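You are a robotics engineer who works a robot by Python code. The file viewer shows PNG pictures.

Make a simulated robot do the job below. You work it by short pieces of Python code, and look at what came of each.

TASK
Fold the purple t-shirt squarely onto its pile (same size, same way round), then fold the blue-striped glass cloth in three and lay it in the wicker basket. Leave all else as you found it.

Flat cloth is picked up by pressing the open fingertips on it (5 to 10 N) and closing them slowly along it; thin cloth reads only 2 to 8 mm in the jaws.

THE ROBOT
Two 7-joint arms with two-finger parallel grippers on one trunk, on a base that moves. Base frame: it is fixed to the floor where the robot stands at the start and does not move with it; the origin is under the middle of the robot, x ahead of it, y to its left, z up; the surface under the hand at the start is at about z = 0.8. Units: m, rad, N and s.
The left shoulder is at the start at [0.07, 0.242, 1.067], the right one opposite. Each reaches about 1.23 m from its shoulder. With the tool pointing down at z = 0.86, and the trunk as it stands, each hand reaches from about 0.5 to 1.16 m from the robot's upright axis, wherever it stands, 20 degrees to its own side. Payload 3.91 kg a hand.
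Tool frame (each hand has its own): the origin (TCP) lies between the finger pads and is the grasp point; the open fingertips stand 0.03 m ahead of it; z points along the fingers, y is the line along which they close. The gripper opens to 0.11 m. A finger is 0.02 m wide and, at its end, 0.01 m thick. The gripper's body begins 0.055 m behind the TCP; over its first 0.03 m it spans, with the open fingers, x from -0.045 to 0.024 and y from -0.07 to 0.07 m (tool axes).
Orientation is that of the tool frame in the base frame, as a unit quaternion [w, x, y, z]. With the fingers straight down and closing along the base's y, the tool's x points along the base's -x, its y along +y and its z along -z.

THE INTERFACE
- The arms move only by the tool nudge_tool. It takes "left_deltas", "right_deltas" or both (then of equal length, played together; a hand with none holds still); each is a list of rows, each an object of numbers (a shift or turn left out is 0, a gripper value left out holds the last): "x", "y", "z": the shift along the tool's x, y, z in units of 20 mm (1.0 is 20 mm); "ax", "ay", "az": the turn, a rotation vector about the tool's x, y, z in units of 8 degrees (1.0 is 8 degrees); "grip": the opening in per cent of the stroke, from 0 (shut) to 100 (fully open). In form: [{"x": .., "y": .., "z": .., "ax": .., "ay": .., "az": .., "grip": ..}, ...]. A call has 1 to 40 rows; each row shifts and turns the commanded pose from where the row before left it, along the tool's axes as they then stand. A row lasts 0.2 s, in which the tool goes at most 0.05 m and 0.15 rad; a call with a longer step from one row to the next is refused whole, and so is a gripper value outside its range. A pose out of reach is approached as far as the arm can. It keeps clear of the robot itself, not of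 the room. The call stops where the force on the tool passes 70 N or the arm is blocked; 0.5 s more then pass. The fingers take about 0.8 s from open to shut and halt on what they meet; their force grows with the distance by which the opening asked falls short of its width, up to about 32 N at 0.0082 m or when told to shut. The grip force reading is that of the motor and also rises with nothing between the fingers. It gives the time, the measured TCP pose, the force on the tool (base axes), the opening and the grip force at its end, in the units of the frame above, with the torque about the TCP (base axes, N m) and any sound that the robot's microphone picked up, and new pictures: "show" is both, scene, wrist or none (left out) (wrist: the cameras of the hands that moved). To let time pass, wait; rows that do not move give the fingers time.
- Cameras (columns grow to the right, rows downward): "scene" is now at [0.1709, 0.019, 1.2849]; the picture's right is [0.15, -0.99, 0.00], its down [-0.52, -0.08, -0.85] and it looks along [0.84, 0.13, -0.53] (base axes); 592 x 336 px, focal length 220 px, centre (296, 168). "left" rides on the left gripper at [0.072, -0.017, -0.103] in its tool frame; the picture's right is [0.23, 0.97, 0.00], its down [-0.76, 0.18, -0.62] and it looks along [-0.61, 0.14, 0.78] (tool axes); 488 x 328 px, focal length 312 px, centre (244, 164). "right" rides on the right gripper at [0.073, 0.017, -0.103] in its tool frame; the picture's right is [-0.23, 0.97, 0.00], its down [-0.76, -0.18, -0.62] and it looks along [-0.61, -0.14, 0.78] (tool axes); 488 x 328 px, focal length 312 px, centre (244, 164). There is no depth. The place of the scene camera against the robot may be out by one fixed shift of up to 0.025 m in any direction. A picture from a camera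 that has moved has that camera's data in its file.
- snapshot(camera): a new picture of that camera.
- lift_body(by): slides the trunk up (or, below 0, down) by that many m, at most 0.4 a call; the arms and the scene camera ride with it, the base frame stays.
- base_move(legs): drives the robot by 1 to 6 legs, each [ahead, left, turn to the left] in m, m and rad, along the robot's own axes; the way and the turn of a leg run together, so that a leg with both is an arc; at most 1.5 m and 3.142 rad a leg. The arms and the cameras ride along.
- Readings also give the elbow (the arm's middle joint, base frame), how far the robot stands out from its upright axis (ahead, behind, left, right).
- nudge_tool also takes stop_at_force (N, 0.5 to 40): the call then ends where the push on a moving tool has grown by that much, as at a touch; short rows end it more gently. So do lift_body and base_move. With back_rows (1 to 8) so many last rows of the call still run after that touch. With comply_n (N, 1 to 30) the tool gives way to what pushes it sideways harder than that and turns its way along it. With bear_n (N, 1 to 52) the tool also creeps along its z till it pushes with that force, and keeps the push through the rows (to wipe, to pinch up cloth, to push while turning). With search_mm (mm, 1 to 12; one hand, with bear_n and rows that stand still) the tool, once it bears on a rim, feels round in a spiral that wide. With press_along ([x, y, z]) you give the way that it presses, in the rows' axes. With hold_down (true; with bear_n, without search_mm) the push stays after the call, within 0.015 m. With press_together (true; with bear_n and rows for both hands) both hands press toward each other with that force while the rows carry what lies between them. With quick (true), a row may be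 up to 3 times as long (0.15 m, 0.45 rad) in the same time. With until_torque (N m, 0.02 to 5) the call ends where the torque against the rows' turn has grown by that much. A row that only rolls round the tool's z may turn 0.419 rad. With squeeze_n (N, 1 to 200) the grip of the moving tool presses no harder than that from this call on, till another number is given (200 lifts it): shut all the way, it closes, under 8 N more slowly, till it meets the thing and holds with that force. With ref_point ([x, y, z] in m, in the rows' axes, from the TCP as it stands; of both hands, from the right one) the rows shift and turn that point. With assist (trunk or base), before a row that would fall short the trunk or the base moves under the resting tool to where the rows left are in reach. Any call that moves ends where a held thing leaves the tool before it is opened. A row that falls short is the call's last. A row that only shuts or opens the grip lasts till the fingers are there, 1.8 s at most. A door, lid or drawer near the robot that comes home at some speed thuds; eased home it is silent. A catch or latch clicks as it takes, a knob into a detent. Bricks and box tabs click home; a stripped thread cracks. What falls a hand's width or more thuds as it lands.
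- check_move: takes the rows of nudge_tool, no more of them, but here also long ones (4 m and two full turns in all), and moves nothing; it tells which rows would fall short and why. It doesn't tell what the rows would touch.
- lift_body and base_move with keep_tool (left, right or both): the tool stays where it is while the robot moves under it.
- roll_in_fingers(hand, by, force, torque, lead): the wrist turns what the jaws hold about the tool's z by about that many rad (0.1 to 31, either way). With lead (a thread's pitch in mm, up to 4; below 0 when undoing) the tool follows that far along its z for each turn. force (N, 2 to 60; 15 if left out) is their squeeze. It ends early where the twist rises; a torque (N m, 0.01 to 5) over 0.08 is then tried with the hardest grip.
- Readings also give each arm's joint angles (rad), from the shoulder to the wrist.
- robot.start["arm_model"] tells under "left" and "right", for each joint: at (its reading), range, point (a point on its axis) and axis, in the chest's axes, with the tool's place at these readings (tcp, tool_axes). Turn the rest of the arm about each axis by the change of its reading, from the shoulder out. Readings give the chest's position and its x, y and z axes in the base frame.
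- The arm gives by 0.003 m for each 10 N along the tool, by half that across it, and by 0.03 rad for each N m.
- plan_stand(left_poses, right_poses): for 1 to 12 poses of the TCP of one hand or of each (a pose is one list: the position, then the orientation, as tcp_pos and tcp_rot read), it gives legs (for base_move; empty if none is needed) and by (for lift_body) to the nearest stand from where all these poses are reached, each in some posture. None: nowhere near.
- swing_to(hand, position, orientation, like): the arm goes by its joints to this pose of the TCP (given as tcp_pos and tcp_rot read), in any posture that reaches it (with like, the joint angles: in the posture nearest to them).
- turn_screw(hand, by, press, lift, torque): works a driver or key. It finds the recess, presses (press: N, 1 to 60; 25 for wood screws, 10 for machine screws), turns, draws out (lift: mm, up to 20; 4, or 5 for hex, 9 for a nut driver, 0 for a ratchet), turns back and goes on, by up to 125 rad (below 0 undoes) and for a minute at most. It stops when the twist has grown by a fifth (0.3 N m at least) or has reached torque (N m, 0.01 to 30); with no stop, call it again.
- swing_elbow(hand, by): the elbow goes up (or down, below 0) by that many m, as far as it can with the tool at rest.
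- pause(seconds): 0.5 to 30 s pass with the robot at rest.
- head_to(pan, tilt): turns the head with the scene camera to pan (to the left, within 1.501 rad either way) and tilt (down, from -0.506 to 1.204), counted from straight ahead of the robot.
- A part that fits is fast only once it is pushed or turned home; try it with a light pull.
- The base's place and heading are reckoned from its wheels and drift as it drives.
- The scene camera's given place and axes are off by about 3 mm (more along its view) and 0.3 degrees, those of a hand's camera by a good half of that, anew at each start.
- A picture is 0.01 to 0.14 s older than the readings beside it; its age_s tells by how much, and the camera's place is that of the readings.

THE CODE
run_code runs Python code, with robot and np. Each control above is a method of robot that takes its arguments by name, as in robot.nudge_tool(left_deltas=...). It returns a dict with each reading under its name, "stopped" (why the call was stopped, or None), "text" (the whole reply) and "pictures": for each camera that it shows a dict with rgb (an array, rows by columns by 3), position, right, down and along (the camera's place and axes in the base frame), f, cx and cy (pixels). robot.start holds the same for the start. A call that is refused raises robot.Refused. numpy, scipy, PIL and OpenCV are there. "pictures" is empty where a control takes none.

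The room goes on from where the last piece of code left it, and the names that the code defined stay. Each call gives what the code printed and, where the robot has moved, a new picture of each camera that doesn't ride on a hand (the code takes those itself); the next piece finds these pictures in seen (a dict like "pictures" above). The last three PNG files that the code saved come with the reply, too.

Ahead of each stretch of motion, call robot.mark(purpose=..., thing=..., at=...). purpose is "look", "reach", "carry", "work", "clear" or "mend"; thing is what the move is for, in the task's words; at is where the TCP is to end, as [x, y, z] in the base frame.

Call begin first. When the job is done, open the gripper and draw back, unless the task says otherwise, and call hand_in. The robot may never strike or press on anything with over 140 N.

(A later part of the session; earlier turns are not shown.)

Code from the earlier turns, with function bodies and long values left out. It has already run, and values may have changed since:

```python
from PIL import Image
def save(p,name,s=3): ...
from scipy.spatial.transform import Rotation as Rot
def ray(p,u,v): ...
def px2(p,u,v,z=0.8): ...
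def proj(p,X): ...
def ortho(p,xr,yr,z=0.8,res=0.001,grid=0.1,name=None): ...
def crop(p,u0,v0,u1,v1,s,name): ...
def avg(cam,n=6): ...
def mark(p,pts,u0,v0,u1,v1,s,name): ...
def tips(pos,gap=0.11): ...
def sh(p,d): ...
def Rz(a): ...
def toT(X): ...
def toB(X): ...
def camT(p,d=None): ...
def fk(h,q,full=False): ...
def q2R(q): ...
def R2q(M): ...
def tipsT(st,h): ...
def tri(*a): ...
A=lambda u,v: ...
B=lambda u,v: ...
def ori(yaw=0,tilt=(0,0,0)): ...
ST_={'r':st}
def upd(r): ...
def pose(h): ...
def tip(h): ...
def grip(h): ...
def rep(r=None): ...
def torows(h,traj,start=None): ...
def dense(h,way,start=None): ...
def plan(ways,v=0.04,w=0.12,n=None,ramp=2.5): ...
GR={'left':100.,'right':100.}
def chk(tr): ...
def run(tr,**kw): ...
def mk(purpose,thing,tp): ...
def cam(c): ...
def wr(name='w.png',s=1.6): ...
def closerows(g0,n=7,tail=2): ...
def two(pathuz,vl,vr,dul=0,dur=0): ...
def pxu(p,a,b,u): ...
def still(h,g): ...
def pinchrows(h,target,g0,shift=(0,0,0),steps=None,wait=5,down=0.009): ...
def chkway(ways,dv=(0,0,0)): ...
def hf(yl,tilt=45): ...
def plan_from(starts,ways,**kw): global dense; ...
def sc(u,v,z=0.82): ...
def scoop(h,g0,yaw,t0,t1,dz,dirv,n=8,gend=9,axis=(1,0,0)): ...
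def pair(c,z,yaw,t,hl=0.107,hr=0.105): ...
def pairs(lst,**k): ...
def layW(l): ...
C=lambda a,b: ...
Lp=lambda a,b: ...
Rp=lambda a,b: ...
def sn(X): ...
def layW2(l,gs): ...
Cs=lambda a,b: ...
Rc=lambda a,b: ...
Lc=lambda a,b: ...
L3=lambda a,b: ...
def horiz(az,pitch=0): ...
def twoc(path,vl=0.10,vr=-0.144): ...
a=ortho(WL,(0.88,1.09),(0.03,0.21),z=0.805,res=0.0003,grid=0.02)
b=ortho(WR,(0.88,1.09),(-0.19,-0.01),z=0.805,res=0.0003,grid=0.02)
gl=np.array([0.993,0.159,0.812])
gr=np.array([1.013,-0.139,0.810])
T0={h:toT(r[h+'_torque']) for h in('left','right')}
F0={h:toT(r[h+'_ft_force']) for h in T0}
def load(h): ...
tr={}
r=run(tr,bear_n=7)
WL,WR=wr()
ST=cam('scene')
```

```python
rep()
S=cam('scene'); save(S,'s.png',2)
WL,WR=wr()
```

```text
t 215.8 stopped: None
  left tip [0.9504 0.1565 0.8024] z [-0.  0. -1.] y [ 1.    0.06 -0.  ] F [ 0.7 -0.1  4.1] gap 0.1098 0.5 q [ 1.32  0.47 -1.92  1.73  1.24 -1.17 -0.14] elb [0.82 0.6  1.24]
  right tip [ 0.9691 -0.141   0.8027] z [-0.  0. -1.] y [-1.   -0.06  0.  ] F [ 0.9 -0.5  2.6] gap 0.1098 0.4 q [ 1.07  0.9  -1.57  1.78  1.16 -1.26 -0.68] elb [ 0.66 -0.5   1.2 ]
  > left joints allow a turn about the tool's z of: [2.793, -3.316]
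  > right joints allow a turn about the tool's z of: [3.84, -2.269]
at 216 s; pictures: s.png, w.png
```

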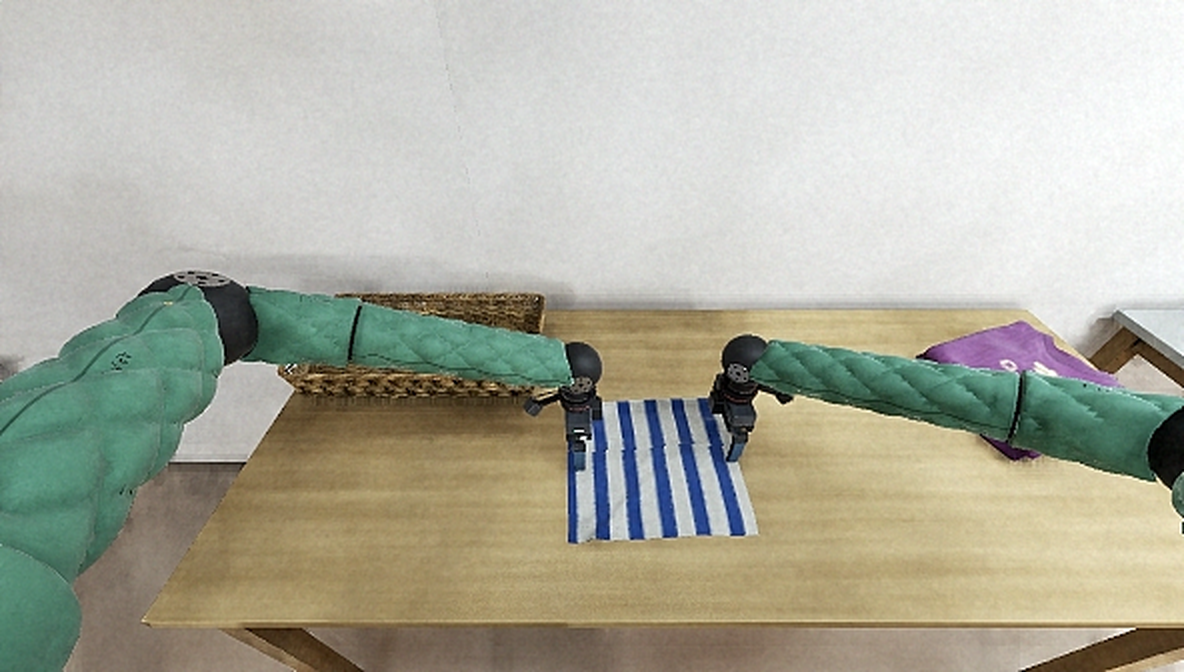

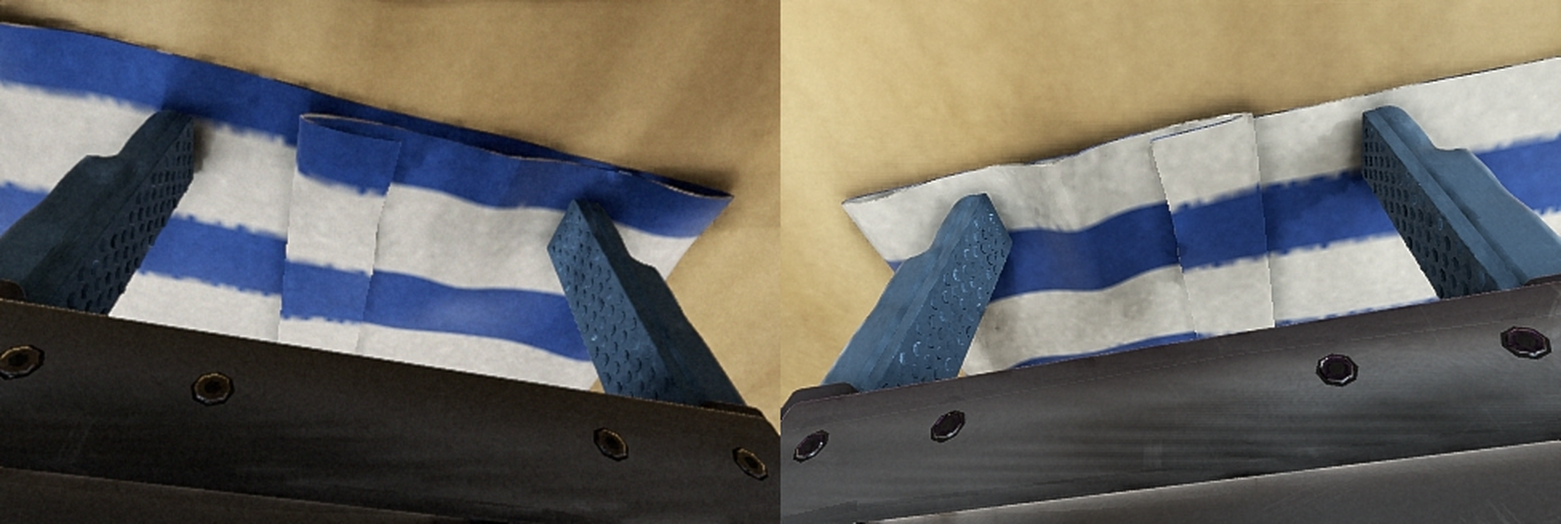

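```python
a=ortho(WL,(0.84,1.10),(0.06,0.22),z=0.803,res=0.0004,grid=0.02)
b=ortho(WR,(0.84,1.10),(-0.20,-0.04),z=0.803,res=0.0004,grid=0.02)
Image.fromarray(np.hstack([a,b])).save('o.png')
crop(WL,150,40,300,140,6,'c1.png'); crop(WR,190,40,340,140,6,'c2.png')
print(F0,T0)
print(ST_['r']['text'])
```

```text
{'left': array([-0.17242773,  0.22420677, -0.2       ]), 'right': array([ 0.12064869, -0.62084128, -0.2       ])} {'left': array([-0.01250481, -0.01853725,  0.        ]), 'right': array([0.07458894, 0.03060212, 0.01      ])}
time: 215.8
left_tcp_pos: [0.9222, 0.2781, 0.8324]
left_tcp_rot: [-0.002, 0.638, 0.77, 0.001]
left_ft_force: [0.7, 0.0, 4.1]
left_torque: [0.0, -0.32, -0.05]
left_finger_gap: 0.1098
left_finger_force: 0.5
left_joint angles: [1.321, 0.466, -1.915, 1.733, 1.244, -1.171, -0.141]
left_elbow: [0.731, 0.697, 1.235]
right_tcp_pos: [0.9793, -0.0144, 0.8327]
right_tcp_rot: [0.001, 0.77, -0.638, -0.001]
right_ft_force: [1.0, -0.4, 2.6]
right_torque: [0.12, -0.19, 0.01]
right_finger_gap: 0.1098
right_finger_force: 0.4
right_joint angles: [1.068, 0.902, -1.566, 1.785, 1.164, -1.262, -0.679]
right_elbow: [0.716, -0.413, 1.195]
left joints allow a turn about the tool's z of: [2.793, -3.316]
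right joints allow a turn about the tool's z of: [3.84, -2.269]
trunk travel left (down, up): [-0.815, 0.125]
robot x, y, heading: [0.2499, 0.1733, 0.136]
stands out: [0.77, 0.27, 0.54, 0.73]
chest position: [0.2582, 0.1731, 1.3691]
chest axes: [[0.9912, 0.1321, -0.0093], [-0.132, 0.9912, 0.0019], [0.0095, -0.0006, 1.0]]
head pan, tilt: [0.0, 0.721]
at 216 s; pictures: o.png, c1.png, c2.png
```

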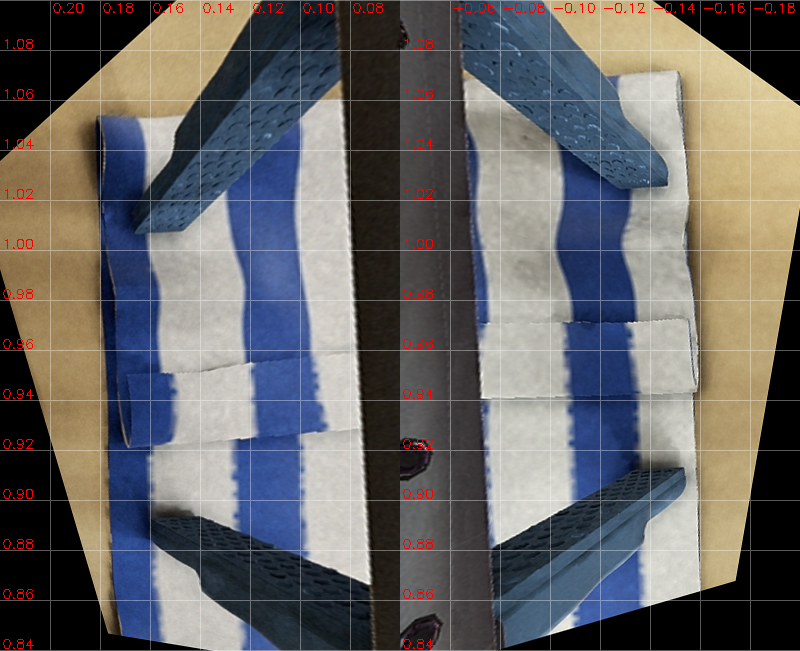

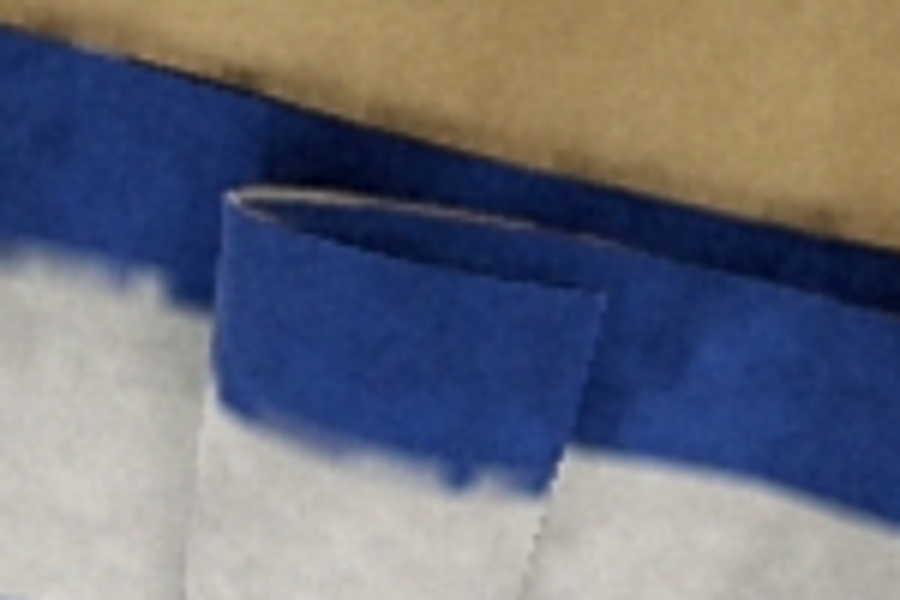

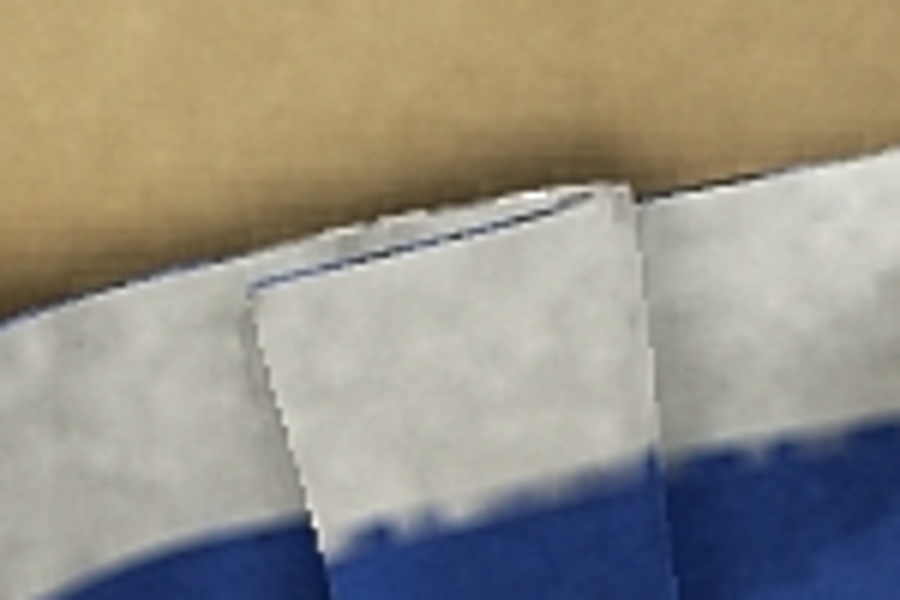

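```python
tl,tr_=tip('left'),tip('right')
PL=np.array([1.047,0.160]); PR=np.array([1.065,-0.137])
RL=ori(-87); RR=ori(93)
ways={'left':[(tl+[0.008,0,0.016],RL,None),([(tl[0]+PL[0])/2,PL[1],0.827],RL,None),([PL[0]-0.006,PL[1],0.821],RL,None),([PL[0],PL[1],0.813],RL,None)],
      'right':[(tr_+[0.008,0,0.016],RR,None),([(tr_[0]+PR[0])/2,PR[1],0.827],RR,None),([PR[0]-0.006,PR[1],0.821],RR,None),([PR[0],PR[1],0.813],RR,None)]}
tr=plan(ways,v=0.025)
print(len(tr['left'])); print(chk(tr))
mk('reach','blue-striped glass cloth',[PL[0],PL[1],0.803])
run(tr)
WL,WR=wr()
a=ortho(WL,(0.90,1.14),(0.06,0.22),z=0.803,res=0.0004,grid=0.02)
b=ortho(WR,(0.90,1.14),(-0.20,-0.04),z=0.803,res=0.0004,grid=0.02)
Image.fromarray(np.hstack([a,b])).save('o.png')
```

```text
7
every row is in reach
t 217.7 stopped: None
  left tip [1.0462 0.1603 0.81  ] z [-0.01 -0.   -1.  ] y [ 1.    0.05 -0.01] F [-0.1  0.2 -0.4] gap 0.1098 0.1 q [ 1.33  0.42 -1.87  1.52  1.36 -1.17 -0.35] elb [0.83 0.57 1.24]
  right tip [ 1.0648 -0.1377  0.811 ] z [-0.01  0.   -1.  ] y [-1.   -0.05  0.01] F [ 0.  -0.4 -0.3] gap 0.1098 0.0 q [ 1.11  0.79 -1.52  1.56  1.24 -1.29 -0.81] elb [ 0.7  -0.46  1.19]
  > left joints allow a turn about the tool's z of: [2.618, -3.491]
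  > right joints allow a turn about the tool's z of: [4.887, -2.094]
at 218 s; pictures: scene, w.png, o.png
```

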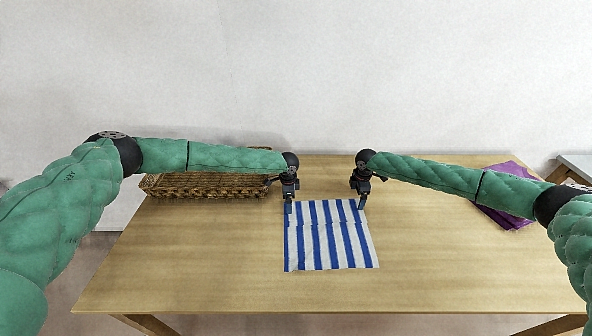

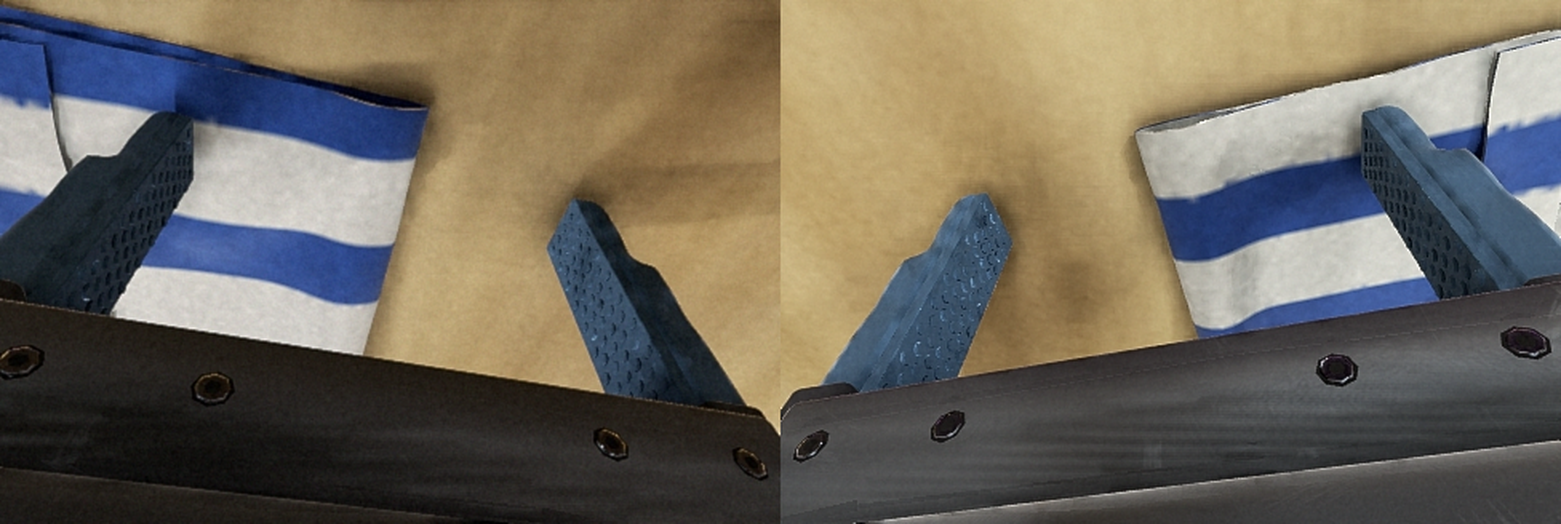

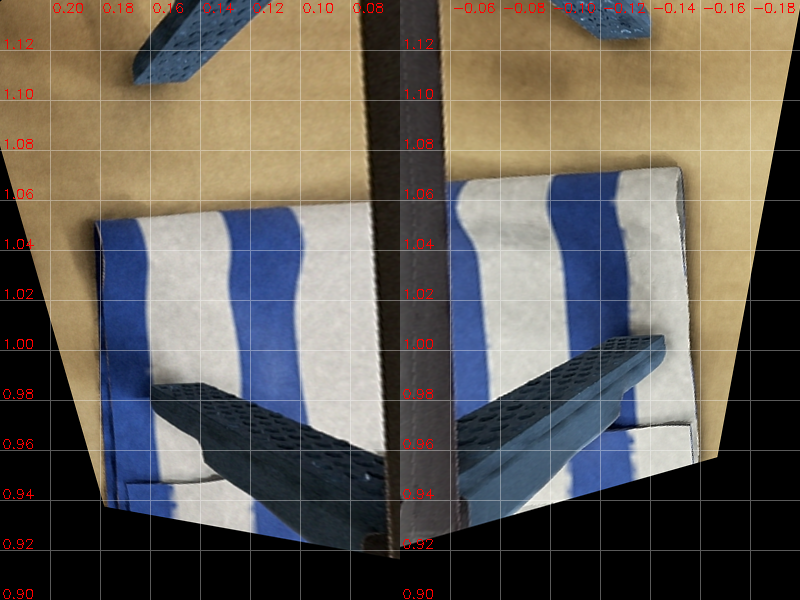

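```python
mk('work','blue-striped glass cloth',[PL[0],PL[1],0.803])
steps=[93,86,79,72,65,58,51,45]
rl=pinchrows('left',(1.048,0.160),100,steps=steps,wait=4,down=0.008)[:-1]
rr=pinchrows('right',(1.066,-0.137),100,steps=steps,wait=4,down=0.009)[:-1]
r=upd(robot.nudge_tool(left_deltas=rl,right_deltas=rr,bear_n=7)); GR['left']=GR['right']=45
rep(r)
print(load('left'),load('right'))
WL,WR=wr()
```

```text
t 222.5 stopped: None
  left tip [1.0473 0.1588 0.8017] z [-0.02 -0.   -1.  ] y [ 1.    0.05 -0.02] F [-1.  -1.   6.7] gap 0.049 1.0 q [ 1.32  0.4  -1.86  1.49  1.36 -1.17 -0.36] elb [0.83 0.57 1.23]
  right tip [ 1.0655 -0.1365  0.8018] z [-0.02 -0.   -1.  ] y [-1.   -0.05  0.02] F [-1.9  0.4  7.3] gap 0.0483 0.7 q [ 1.1   0.78 -1.52  1.54  1.24 -1.29 -0.82] elb [ 0.71 -0.45  1.18]
  > left joints allow a turn about the tool's z of: [2.618, -3.491]
  > right joints allow a turn about the tool's z of: [4.887, -2.094]
(-0.0243, 0.98) (-0.0184, 0.98)
at 223 s; pictures: scene, w.png
```

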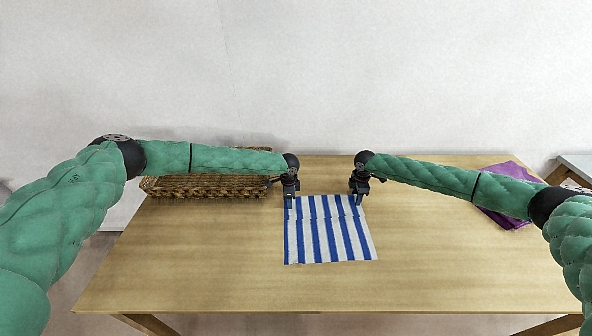

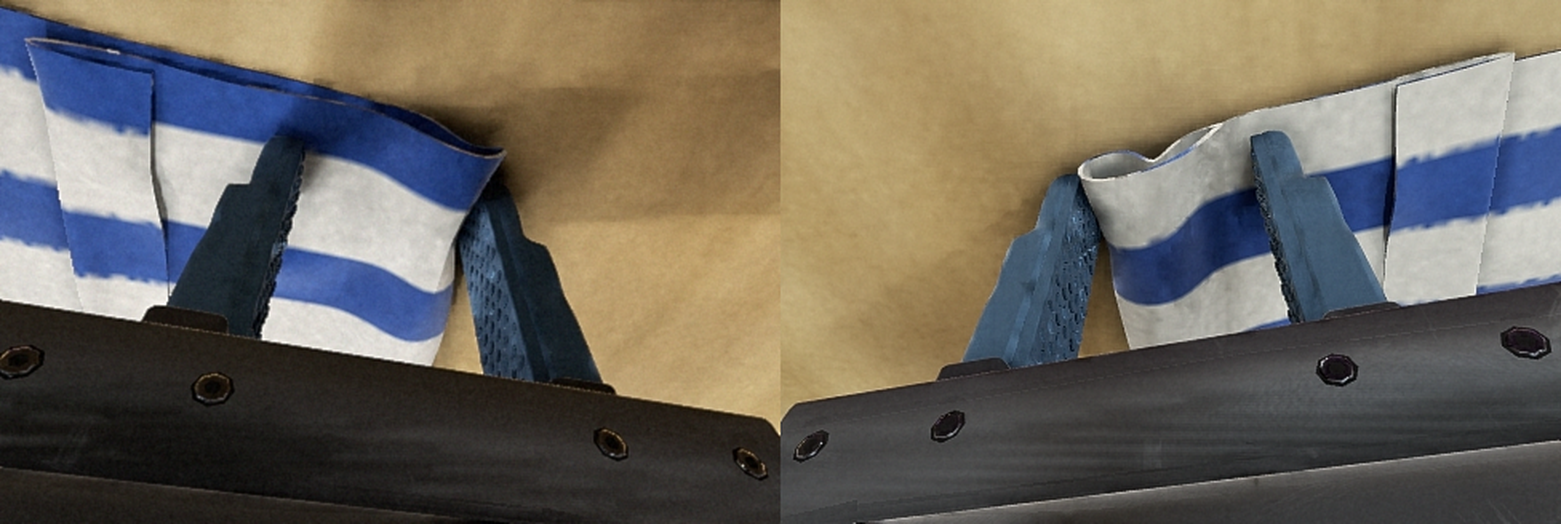

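```python
crop(WL,150,40,350,200,5,'c1.png'); crop(WR,140,40,340,200,5,'c2.png')
S=cam('scene'); crop(S,260,170,400,280,7,'s.png')
```

```text
at 223 s; pictures: c1.png, c2.png, s.png
```

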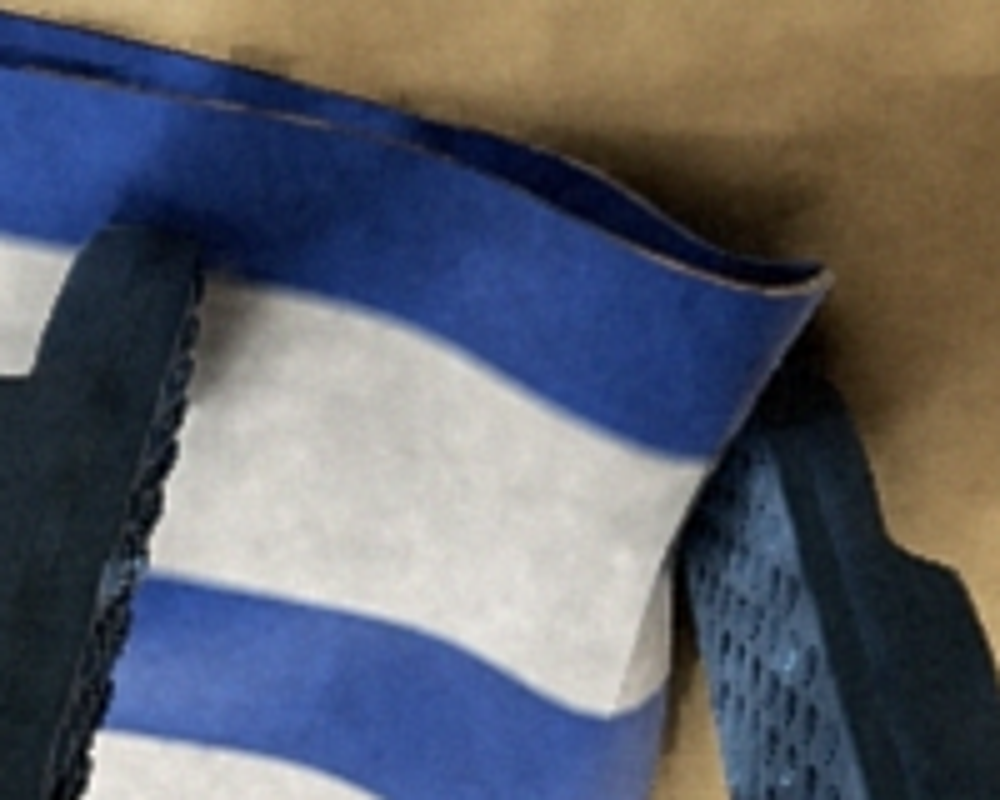

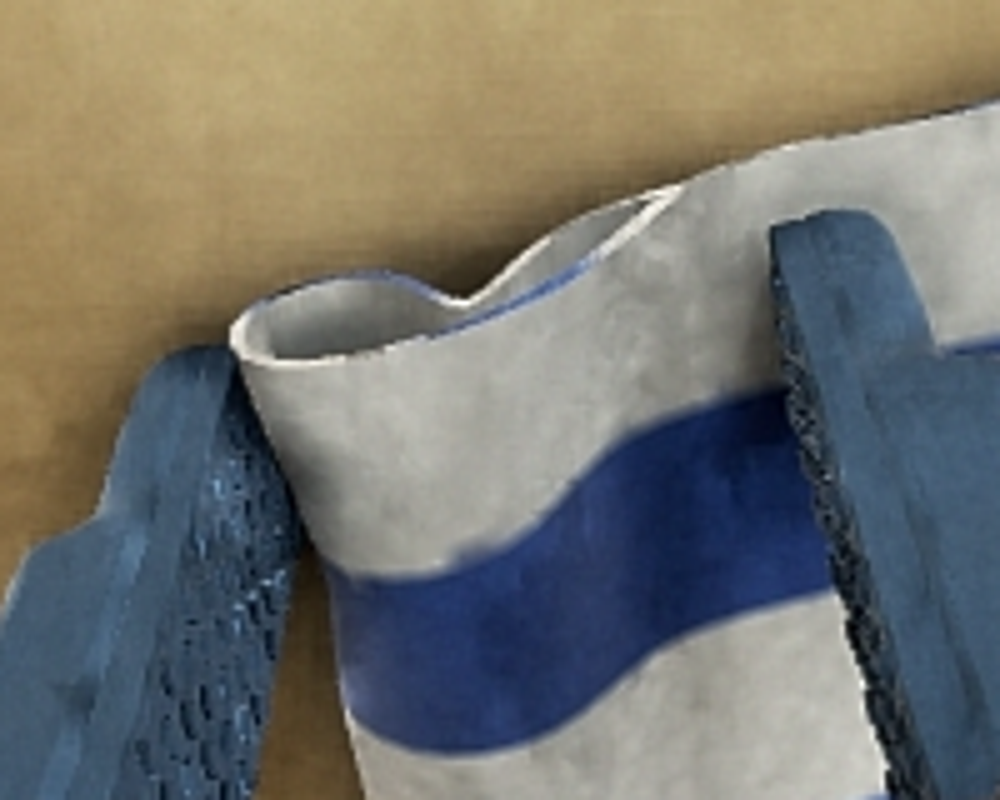

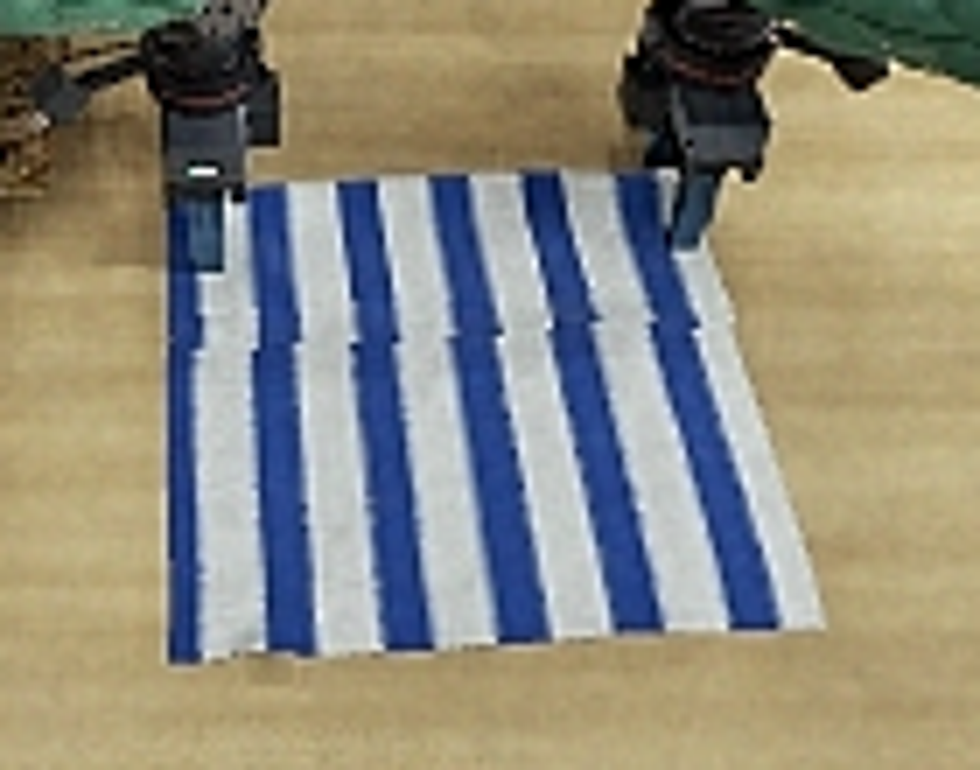

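```python
def closerows(h,steps):
    p,M=pose(h); rows=[]
    for i,g in enumerate(steps):
        rows.append(dict(x=0.01*(1 if i%2 else -1),grip=g))
    return rows+[{'grip':0}]
st=[39,33,27,21,15,9,0]
rl=[{'z':0.1}]+closerows('left',st); rr=[{'z':0.1}]+closerows('right',st)
r=upd(robot.nudge_tool(left_deltas=rl,right_deltas=rr,bear_n=6)); GR['left']=GR['right']=0
rep(r)
WL,WR=wr()
crop(WL,150,40,350,200,5,'c1.png'); crop(WR,140,40,340,200,5,'c2.png')
```

```text
t 230.8 stopped: None
  left tip [1.0478 0.1588 0.8022] z [-0.01 -0.   -1.  ] y [ 1.    0.05 -0.01] F [-0.7 -1.1  6.2] gap 0.0038 32.4 q [ 1.32  0.41 -1.86  1.49  1.35 -1.17 -0.36] elb [0.83 0.57 1.23]
  right tip [ 1.0661 -0.1363  0.8022] z [-0.01  0.   -1.  ] y [-1.   -0.05  0.01] F [ 1.  -0.7  6.1] gap 0.0046 10.0 q [ 1.09  0.78 -1.52  1.54  1.23 -1.29 -0.82] elb [ 0.7  -0.45  1.18]
  > left joints allow a turn about the tool's z of: [2.618, -3.491]
  > right joints allow a turn about the tool's z of: [4.887, -2.094]
at 231 s; pictures: scene, w.png, c1.png, c2.png
```

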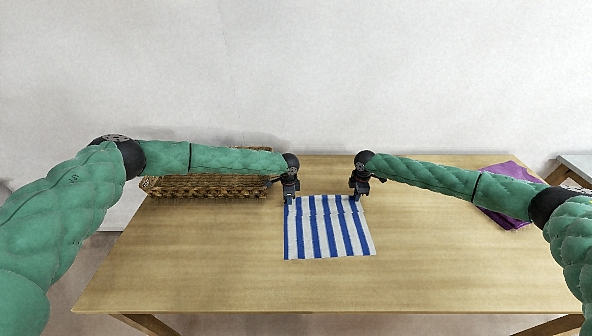

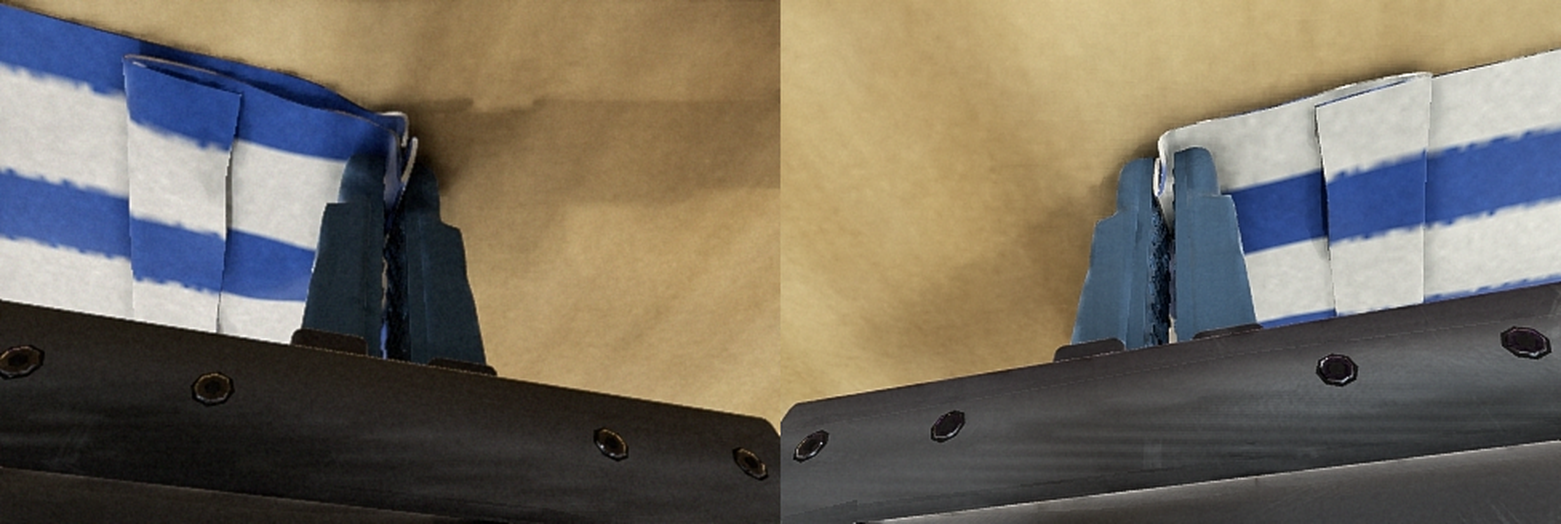

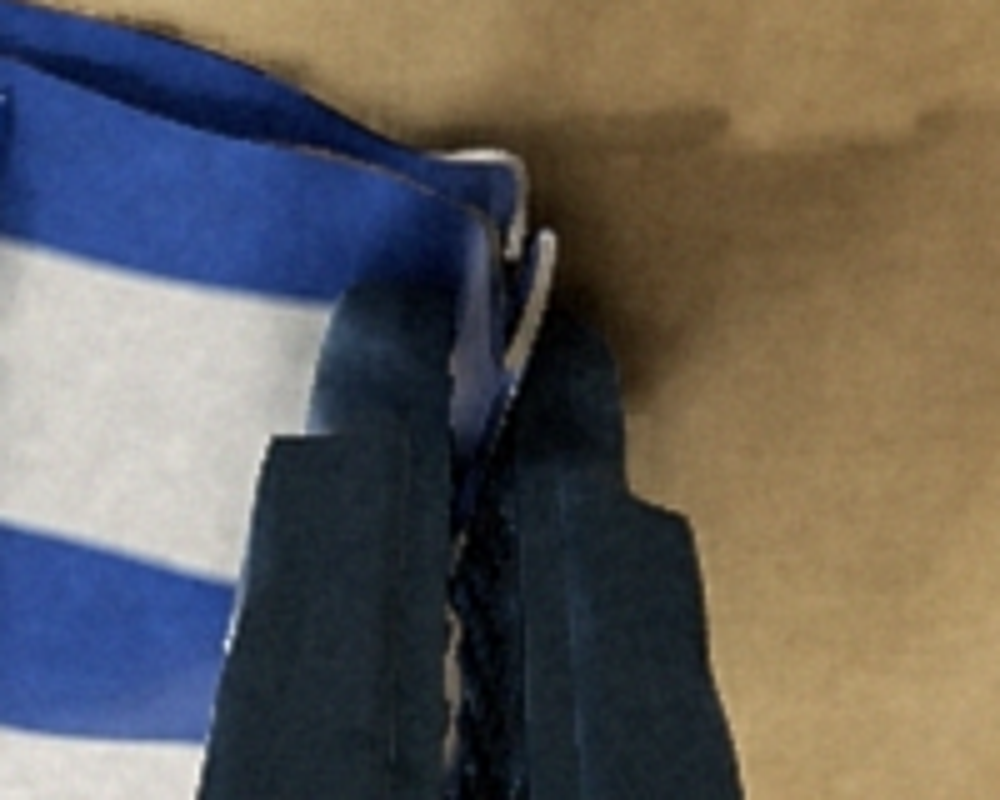

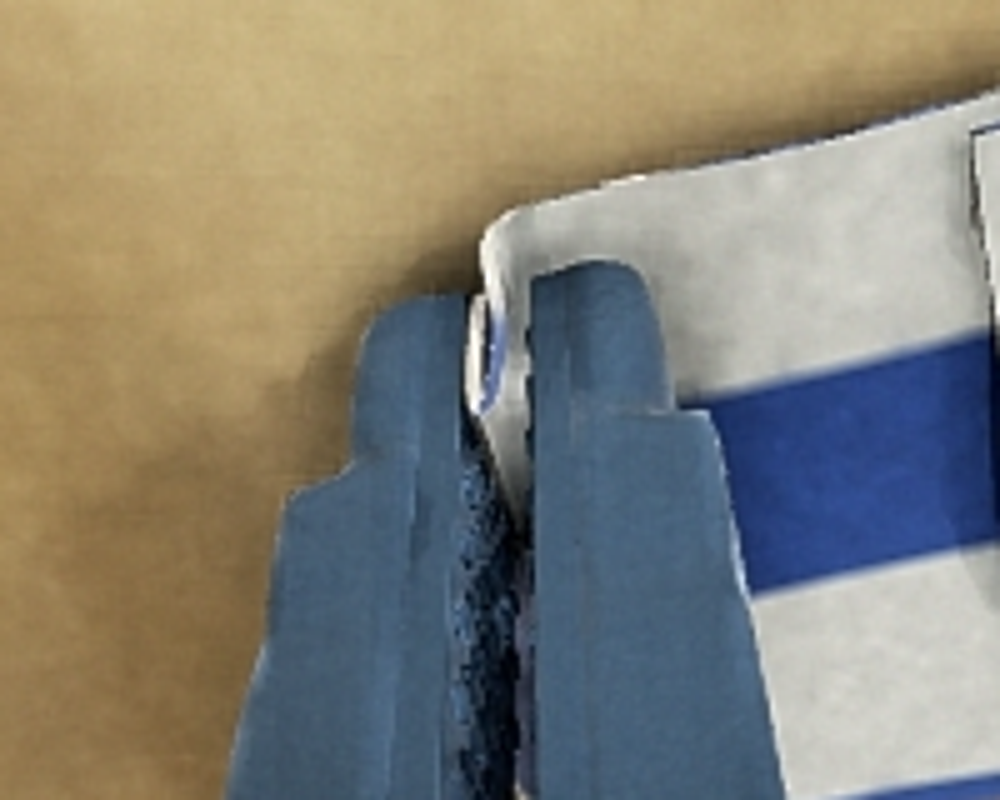

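```python
S=cam('scene')
ortho(S,(0.74,1.12),(-0.22,0.24),z=0.801,res=0.0006,grid=0.05,name='o.png')
def two(path,vl=0.159,vr=-0.137,du=0.018,g=None):
    du=du if hasattr(du,'__len__') else [du]*len(path)
    out={'left':[],'right':[]}
    for (u,z,t),d in zip(path,du):
        sh=(1.048-u)*0.045
        ax=Rz(np.radians(3))@np.array([0,-t,0])
        out['left'].append(([u,vl-sh,z],ori(-87,ax),g)); out['right'].append(([u+d,vr-sh,z],ori(93,ax),g))
    return out
w1=two([(1.036,0.842,2),(0.998,0.897,6),(0.946,0.930,12)],du=[0.018,0.017,0.015])
w2=two([(0.944,0.903,16),(0.92,0.889,22),(0.885,0.864,29),(0.86,0.838,34),(0.85,0.821,36)],du=0.014)
print(chkway({h:w1[h]+w2[h] for h in w1},0) if False else '')
tr=plan({h:w1[h]+w2[h] for h in w1},v=0.025); print(len(tr['left']),chk(tr))
```

```text
16 every row is in reach
at 231 s; pictures: scene, o.png
```

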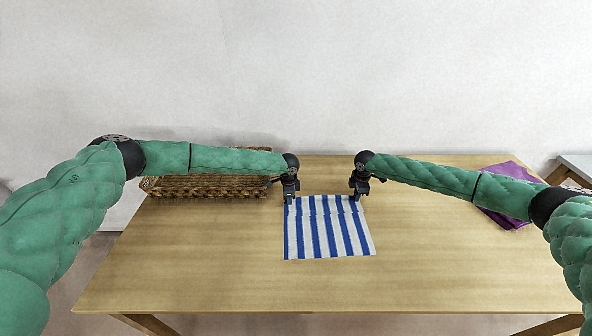

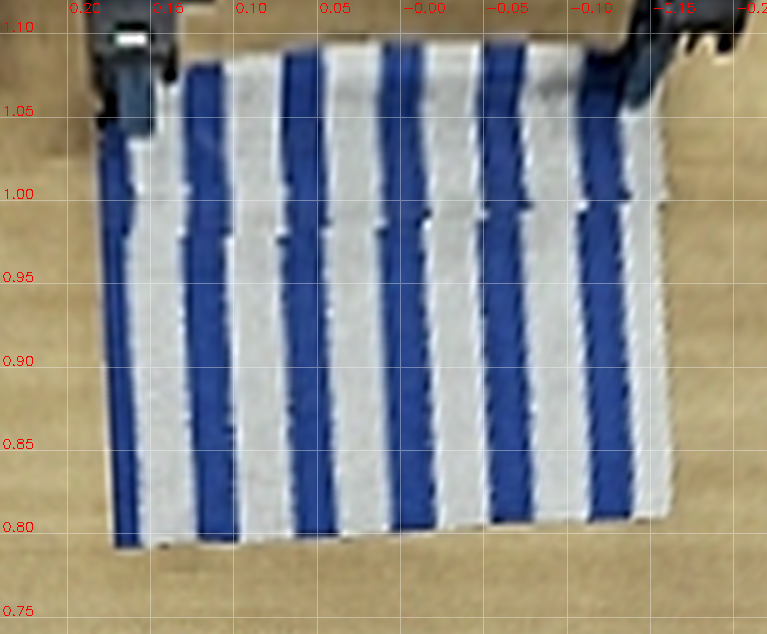

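```python
def two(path,vl=0.159,vr=-0.137,du=0.018,g=None):
    out={'left':[],'right':[]}
    for (u,z,t) in path:
        sh=(1.048-u)*0.054
        ax=Rz(np.radians(3))@np.array([0,-t,0])
        out['left'].append(([u,vl-sh,z],ori(-87,ax),g)); out['right'].append(([u+du,vr-sh,z],ori(93,ax),g))
    return out
w1=two([(1.034,0.845,2),(0.993,0.902,6),(0.936,0.938,12)])
tr=plan(w1,v=0.02); print(len(tr['left']),chk(tr))
mk('work','blue-striped glass cloth',w1['left'][-1][0])
run(tr)
WL,WR=wr()
S=cam('scene'); crop(S,250,140,410,280,6,'s.png')
```

```text
12 every row is in reach
t 233.6 stopped: None
  left tip [0.9352 0.1547 0.9348] z [ 0.21  0.   -0.98] y [0.98 0.05 0.21] F [-0.  -0.8 -0.2] gap 0.0038 31.6 q [ 1.46  0.53 -1.88  2.    1.1  -1.28  0.05] elb [0.81 0.63 1.3 ]
  right tip [ 0.9535 -0.1432  0.9349] z [ 0.21  0.01 -0.98] y [-0.98 -0.05 -0.21] F [ 0.2  0.8 -0.4] gap 0.0042 9.8 q [ 1.13  1.04 -1.48  2.06  1.05 -1.3  -0.55] elb [ 0.62 -0.55  1.24]
  > left joints allow a turn about the tool's z of: [3.316, -3.665]
  > right joints allow a turn about the tool's z of: [4.363, -2.443]
at 234 s; pictures: scene, w.png, s.png
```

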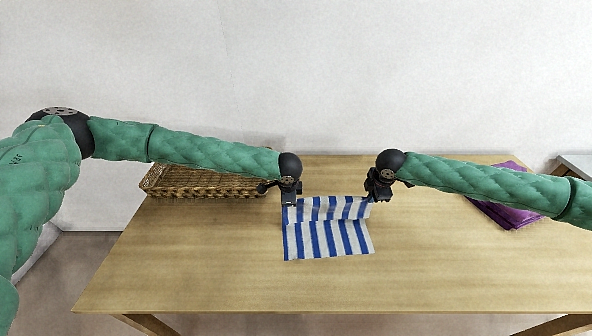

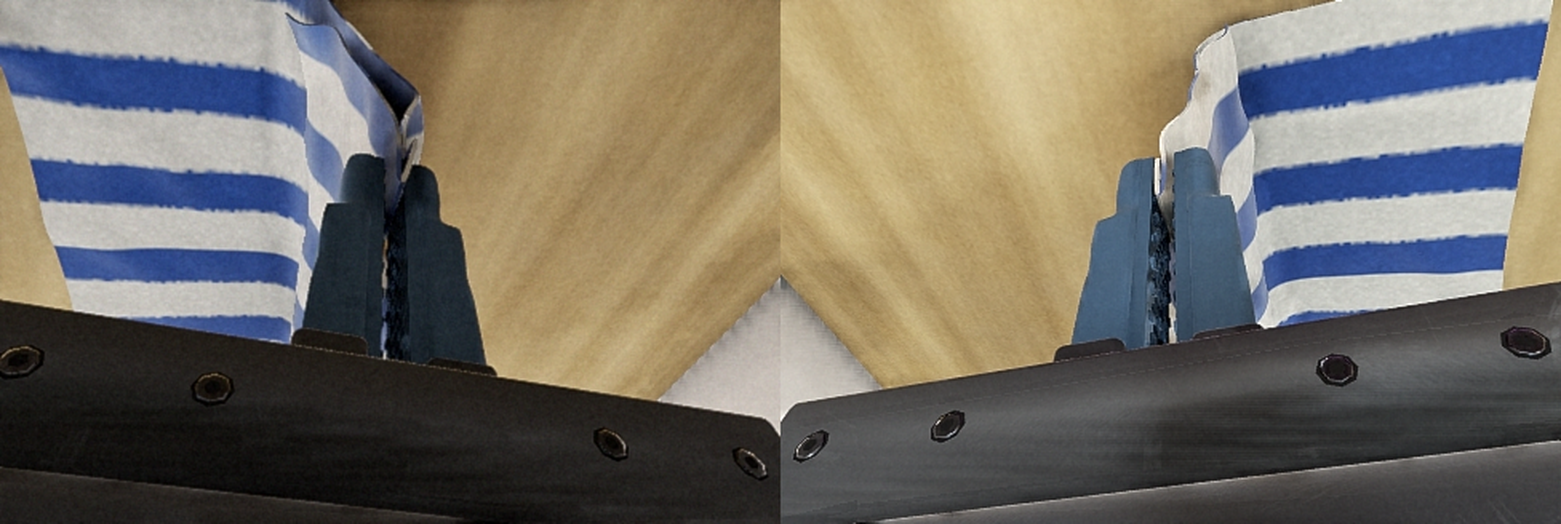

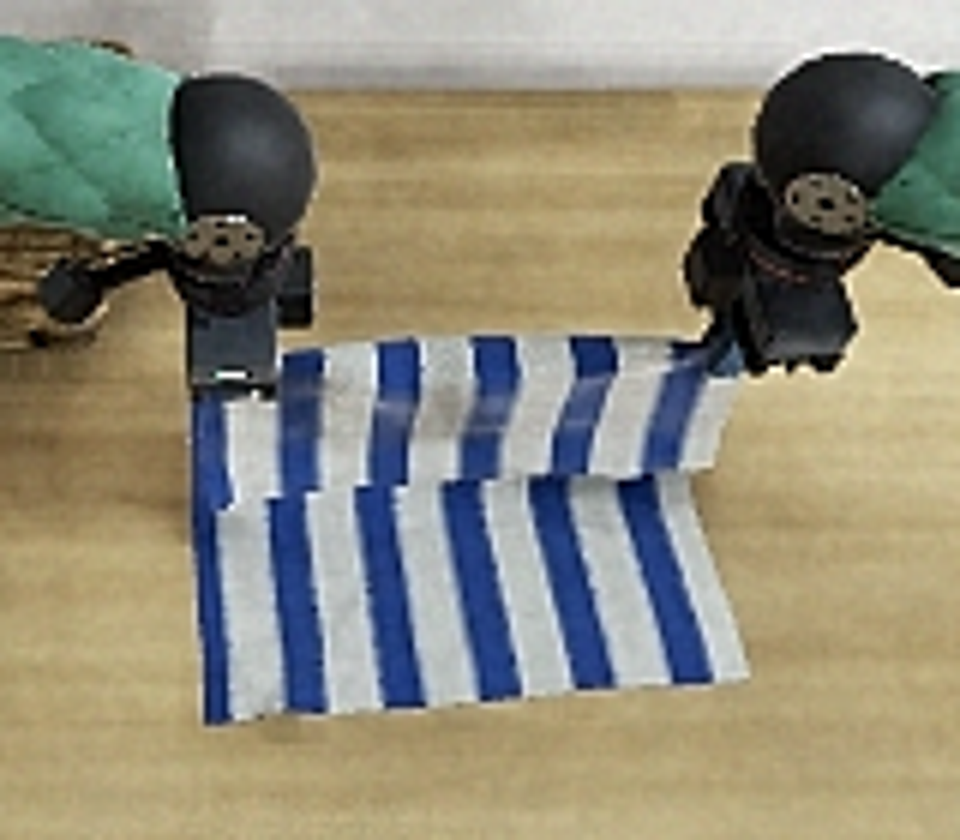

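```python
print(tri((WL,179.4,8.1),(S,283.5,226)))
print(tri((WR,278,17.5),(S,368.7,217.8)))
ortho(S,(0.74,1.12),(-0.22,0.24),z=0.801,res=0.0006,grid=0.05,name='o.png')
crop(WL,150,0,300,140,6,'c1.png'); crop(WR,190,0,340,140,6,'c2.png')
```

```text
(array([0.905, 0.173, 0.842]), np.float64(0.0033))
(array([ 0.947, -0.159,  0.834]), np.float64(0.0011))
at 234 s; pictures: o.png, c1.png, c2.png
```

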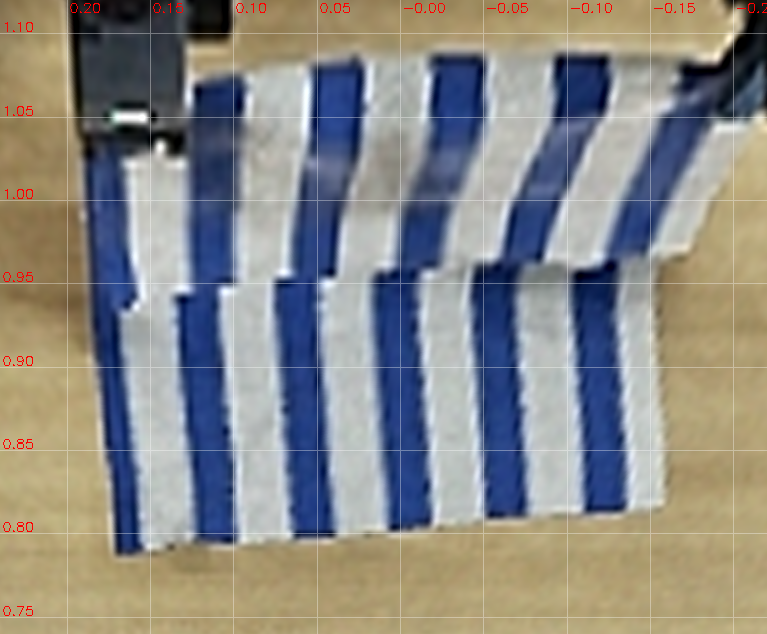

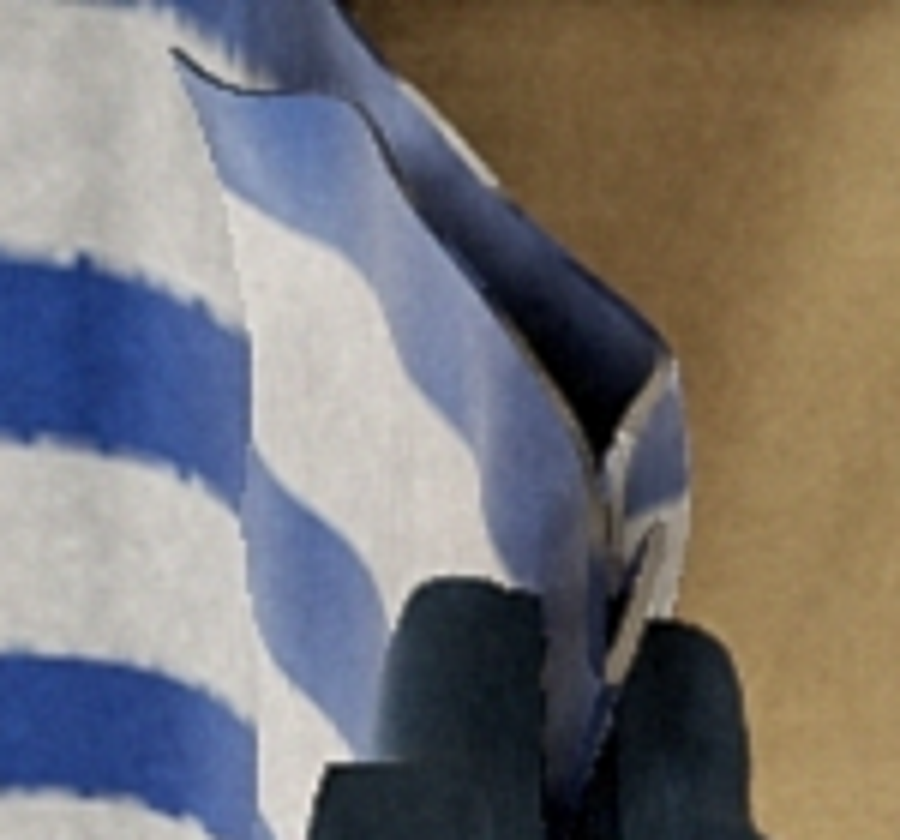

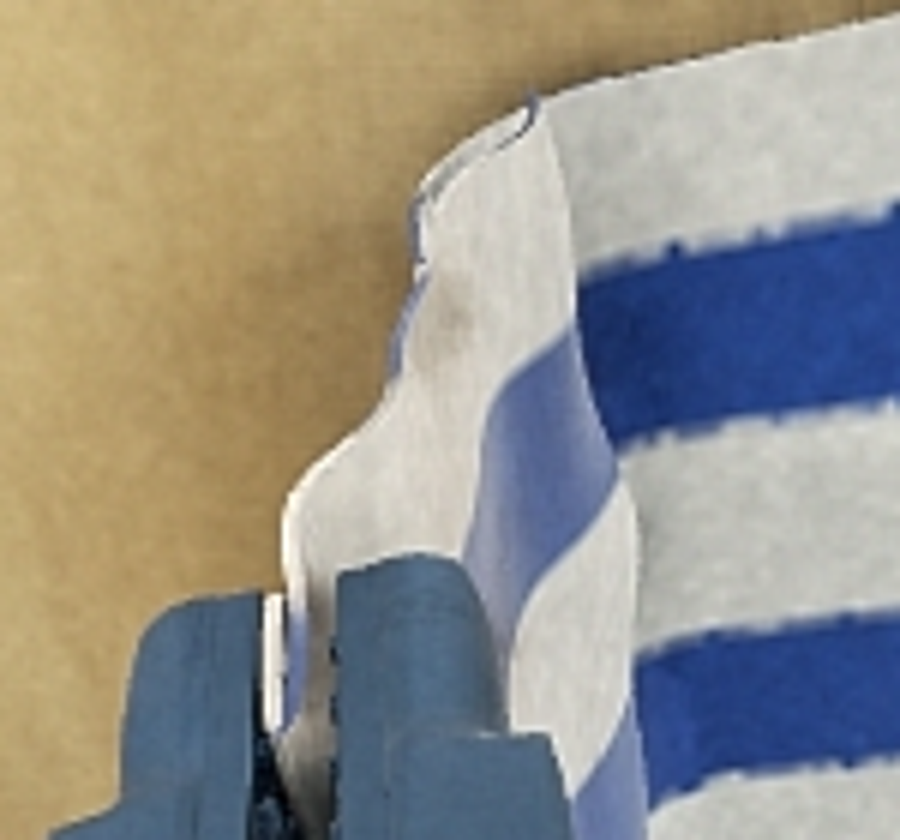

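```python
def two2(path,g=None,du=0.021):
    out={'left':[],'right':[]}
    for (u,z,t) in path:
        vc=0.009+(u-0.836)*0.055
        ax=Rz(np.radians(3.5))@np.array([0,-t,0])
        out['left'].append(([u,vc+0.148,z],ori(-86.5,ax),g)); out['right'].append(([u+du,vc-0.148,z],ori(93.5,ax),g))
    return out
w2=two2([(0.958,0.916,12),(0.960,0.902,13),(0.923,0.896,18),(0.884,0.879,26),(0.851,0.848,33),(0.835,0.822,36)])
tr=plan(w2,v=0.016); print(len(tr['left']),chk(tr))
mk('work','blue-striped glass cloth',w2['left'][-1][0])
run(tr)
WL,WR=wr()
S=cam('scene'); crop(S,250,170,410,310,6,'s.png')
```

```text
16 every row is in reach
t 237.9 stopped: None
  left tip [0.835 0.157 0.821] z [ 0.59  0.04 -0.81] y [0.8  0.05 0.59] F [-0.1  0.1 -0.3] gap 0.0038 32.4 q [ 1.25  0.47 -2.08  2.14  0.34 -1.48  0.48] elb [0.8 0.6 1.2]
  right tip [ 0.8557 -0.1396  0.8223] z [ 0.58  0.03 -0.81] y [-0.81 -0.05 -0.58] F [ 0.   0.2 -0.2] gap 0.0042 9.9 q [ 0.8   1.12 -1.56  2.22  0.21 -1.08 -0.15] elb [ 0.53 -0.57  1.18]
  > left joints allow a turn about the tool's z of: [4.014, -4.189]
  > right joints allow a turn about the tool's z of: [4.712, -3.316]
at 238 s; pictures: scene, w.png, s.png
```

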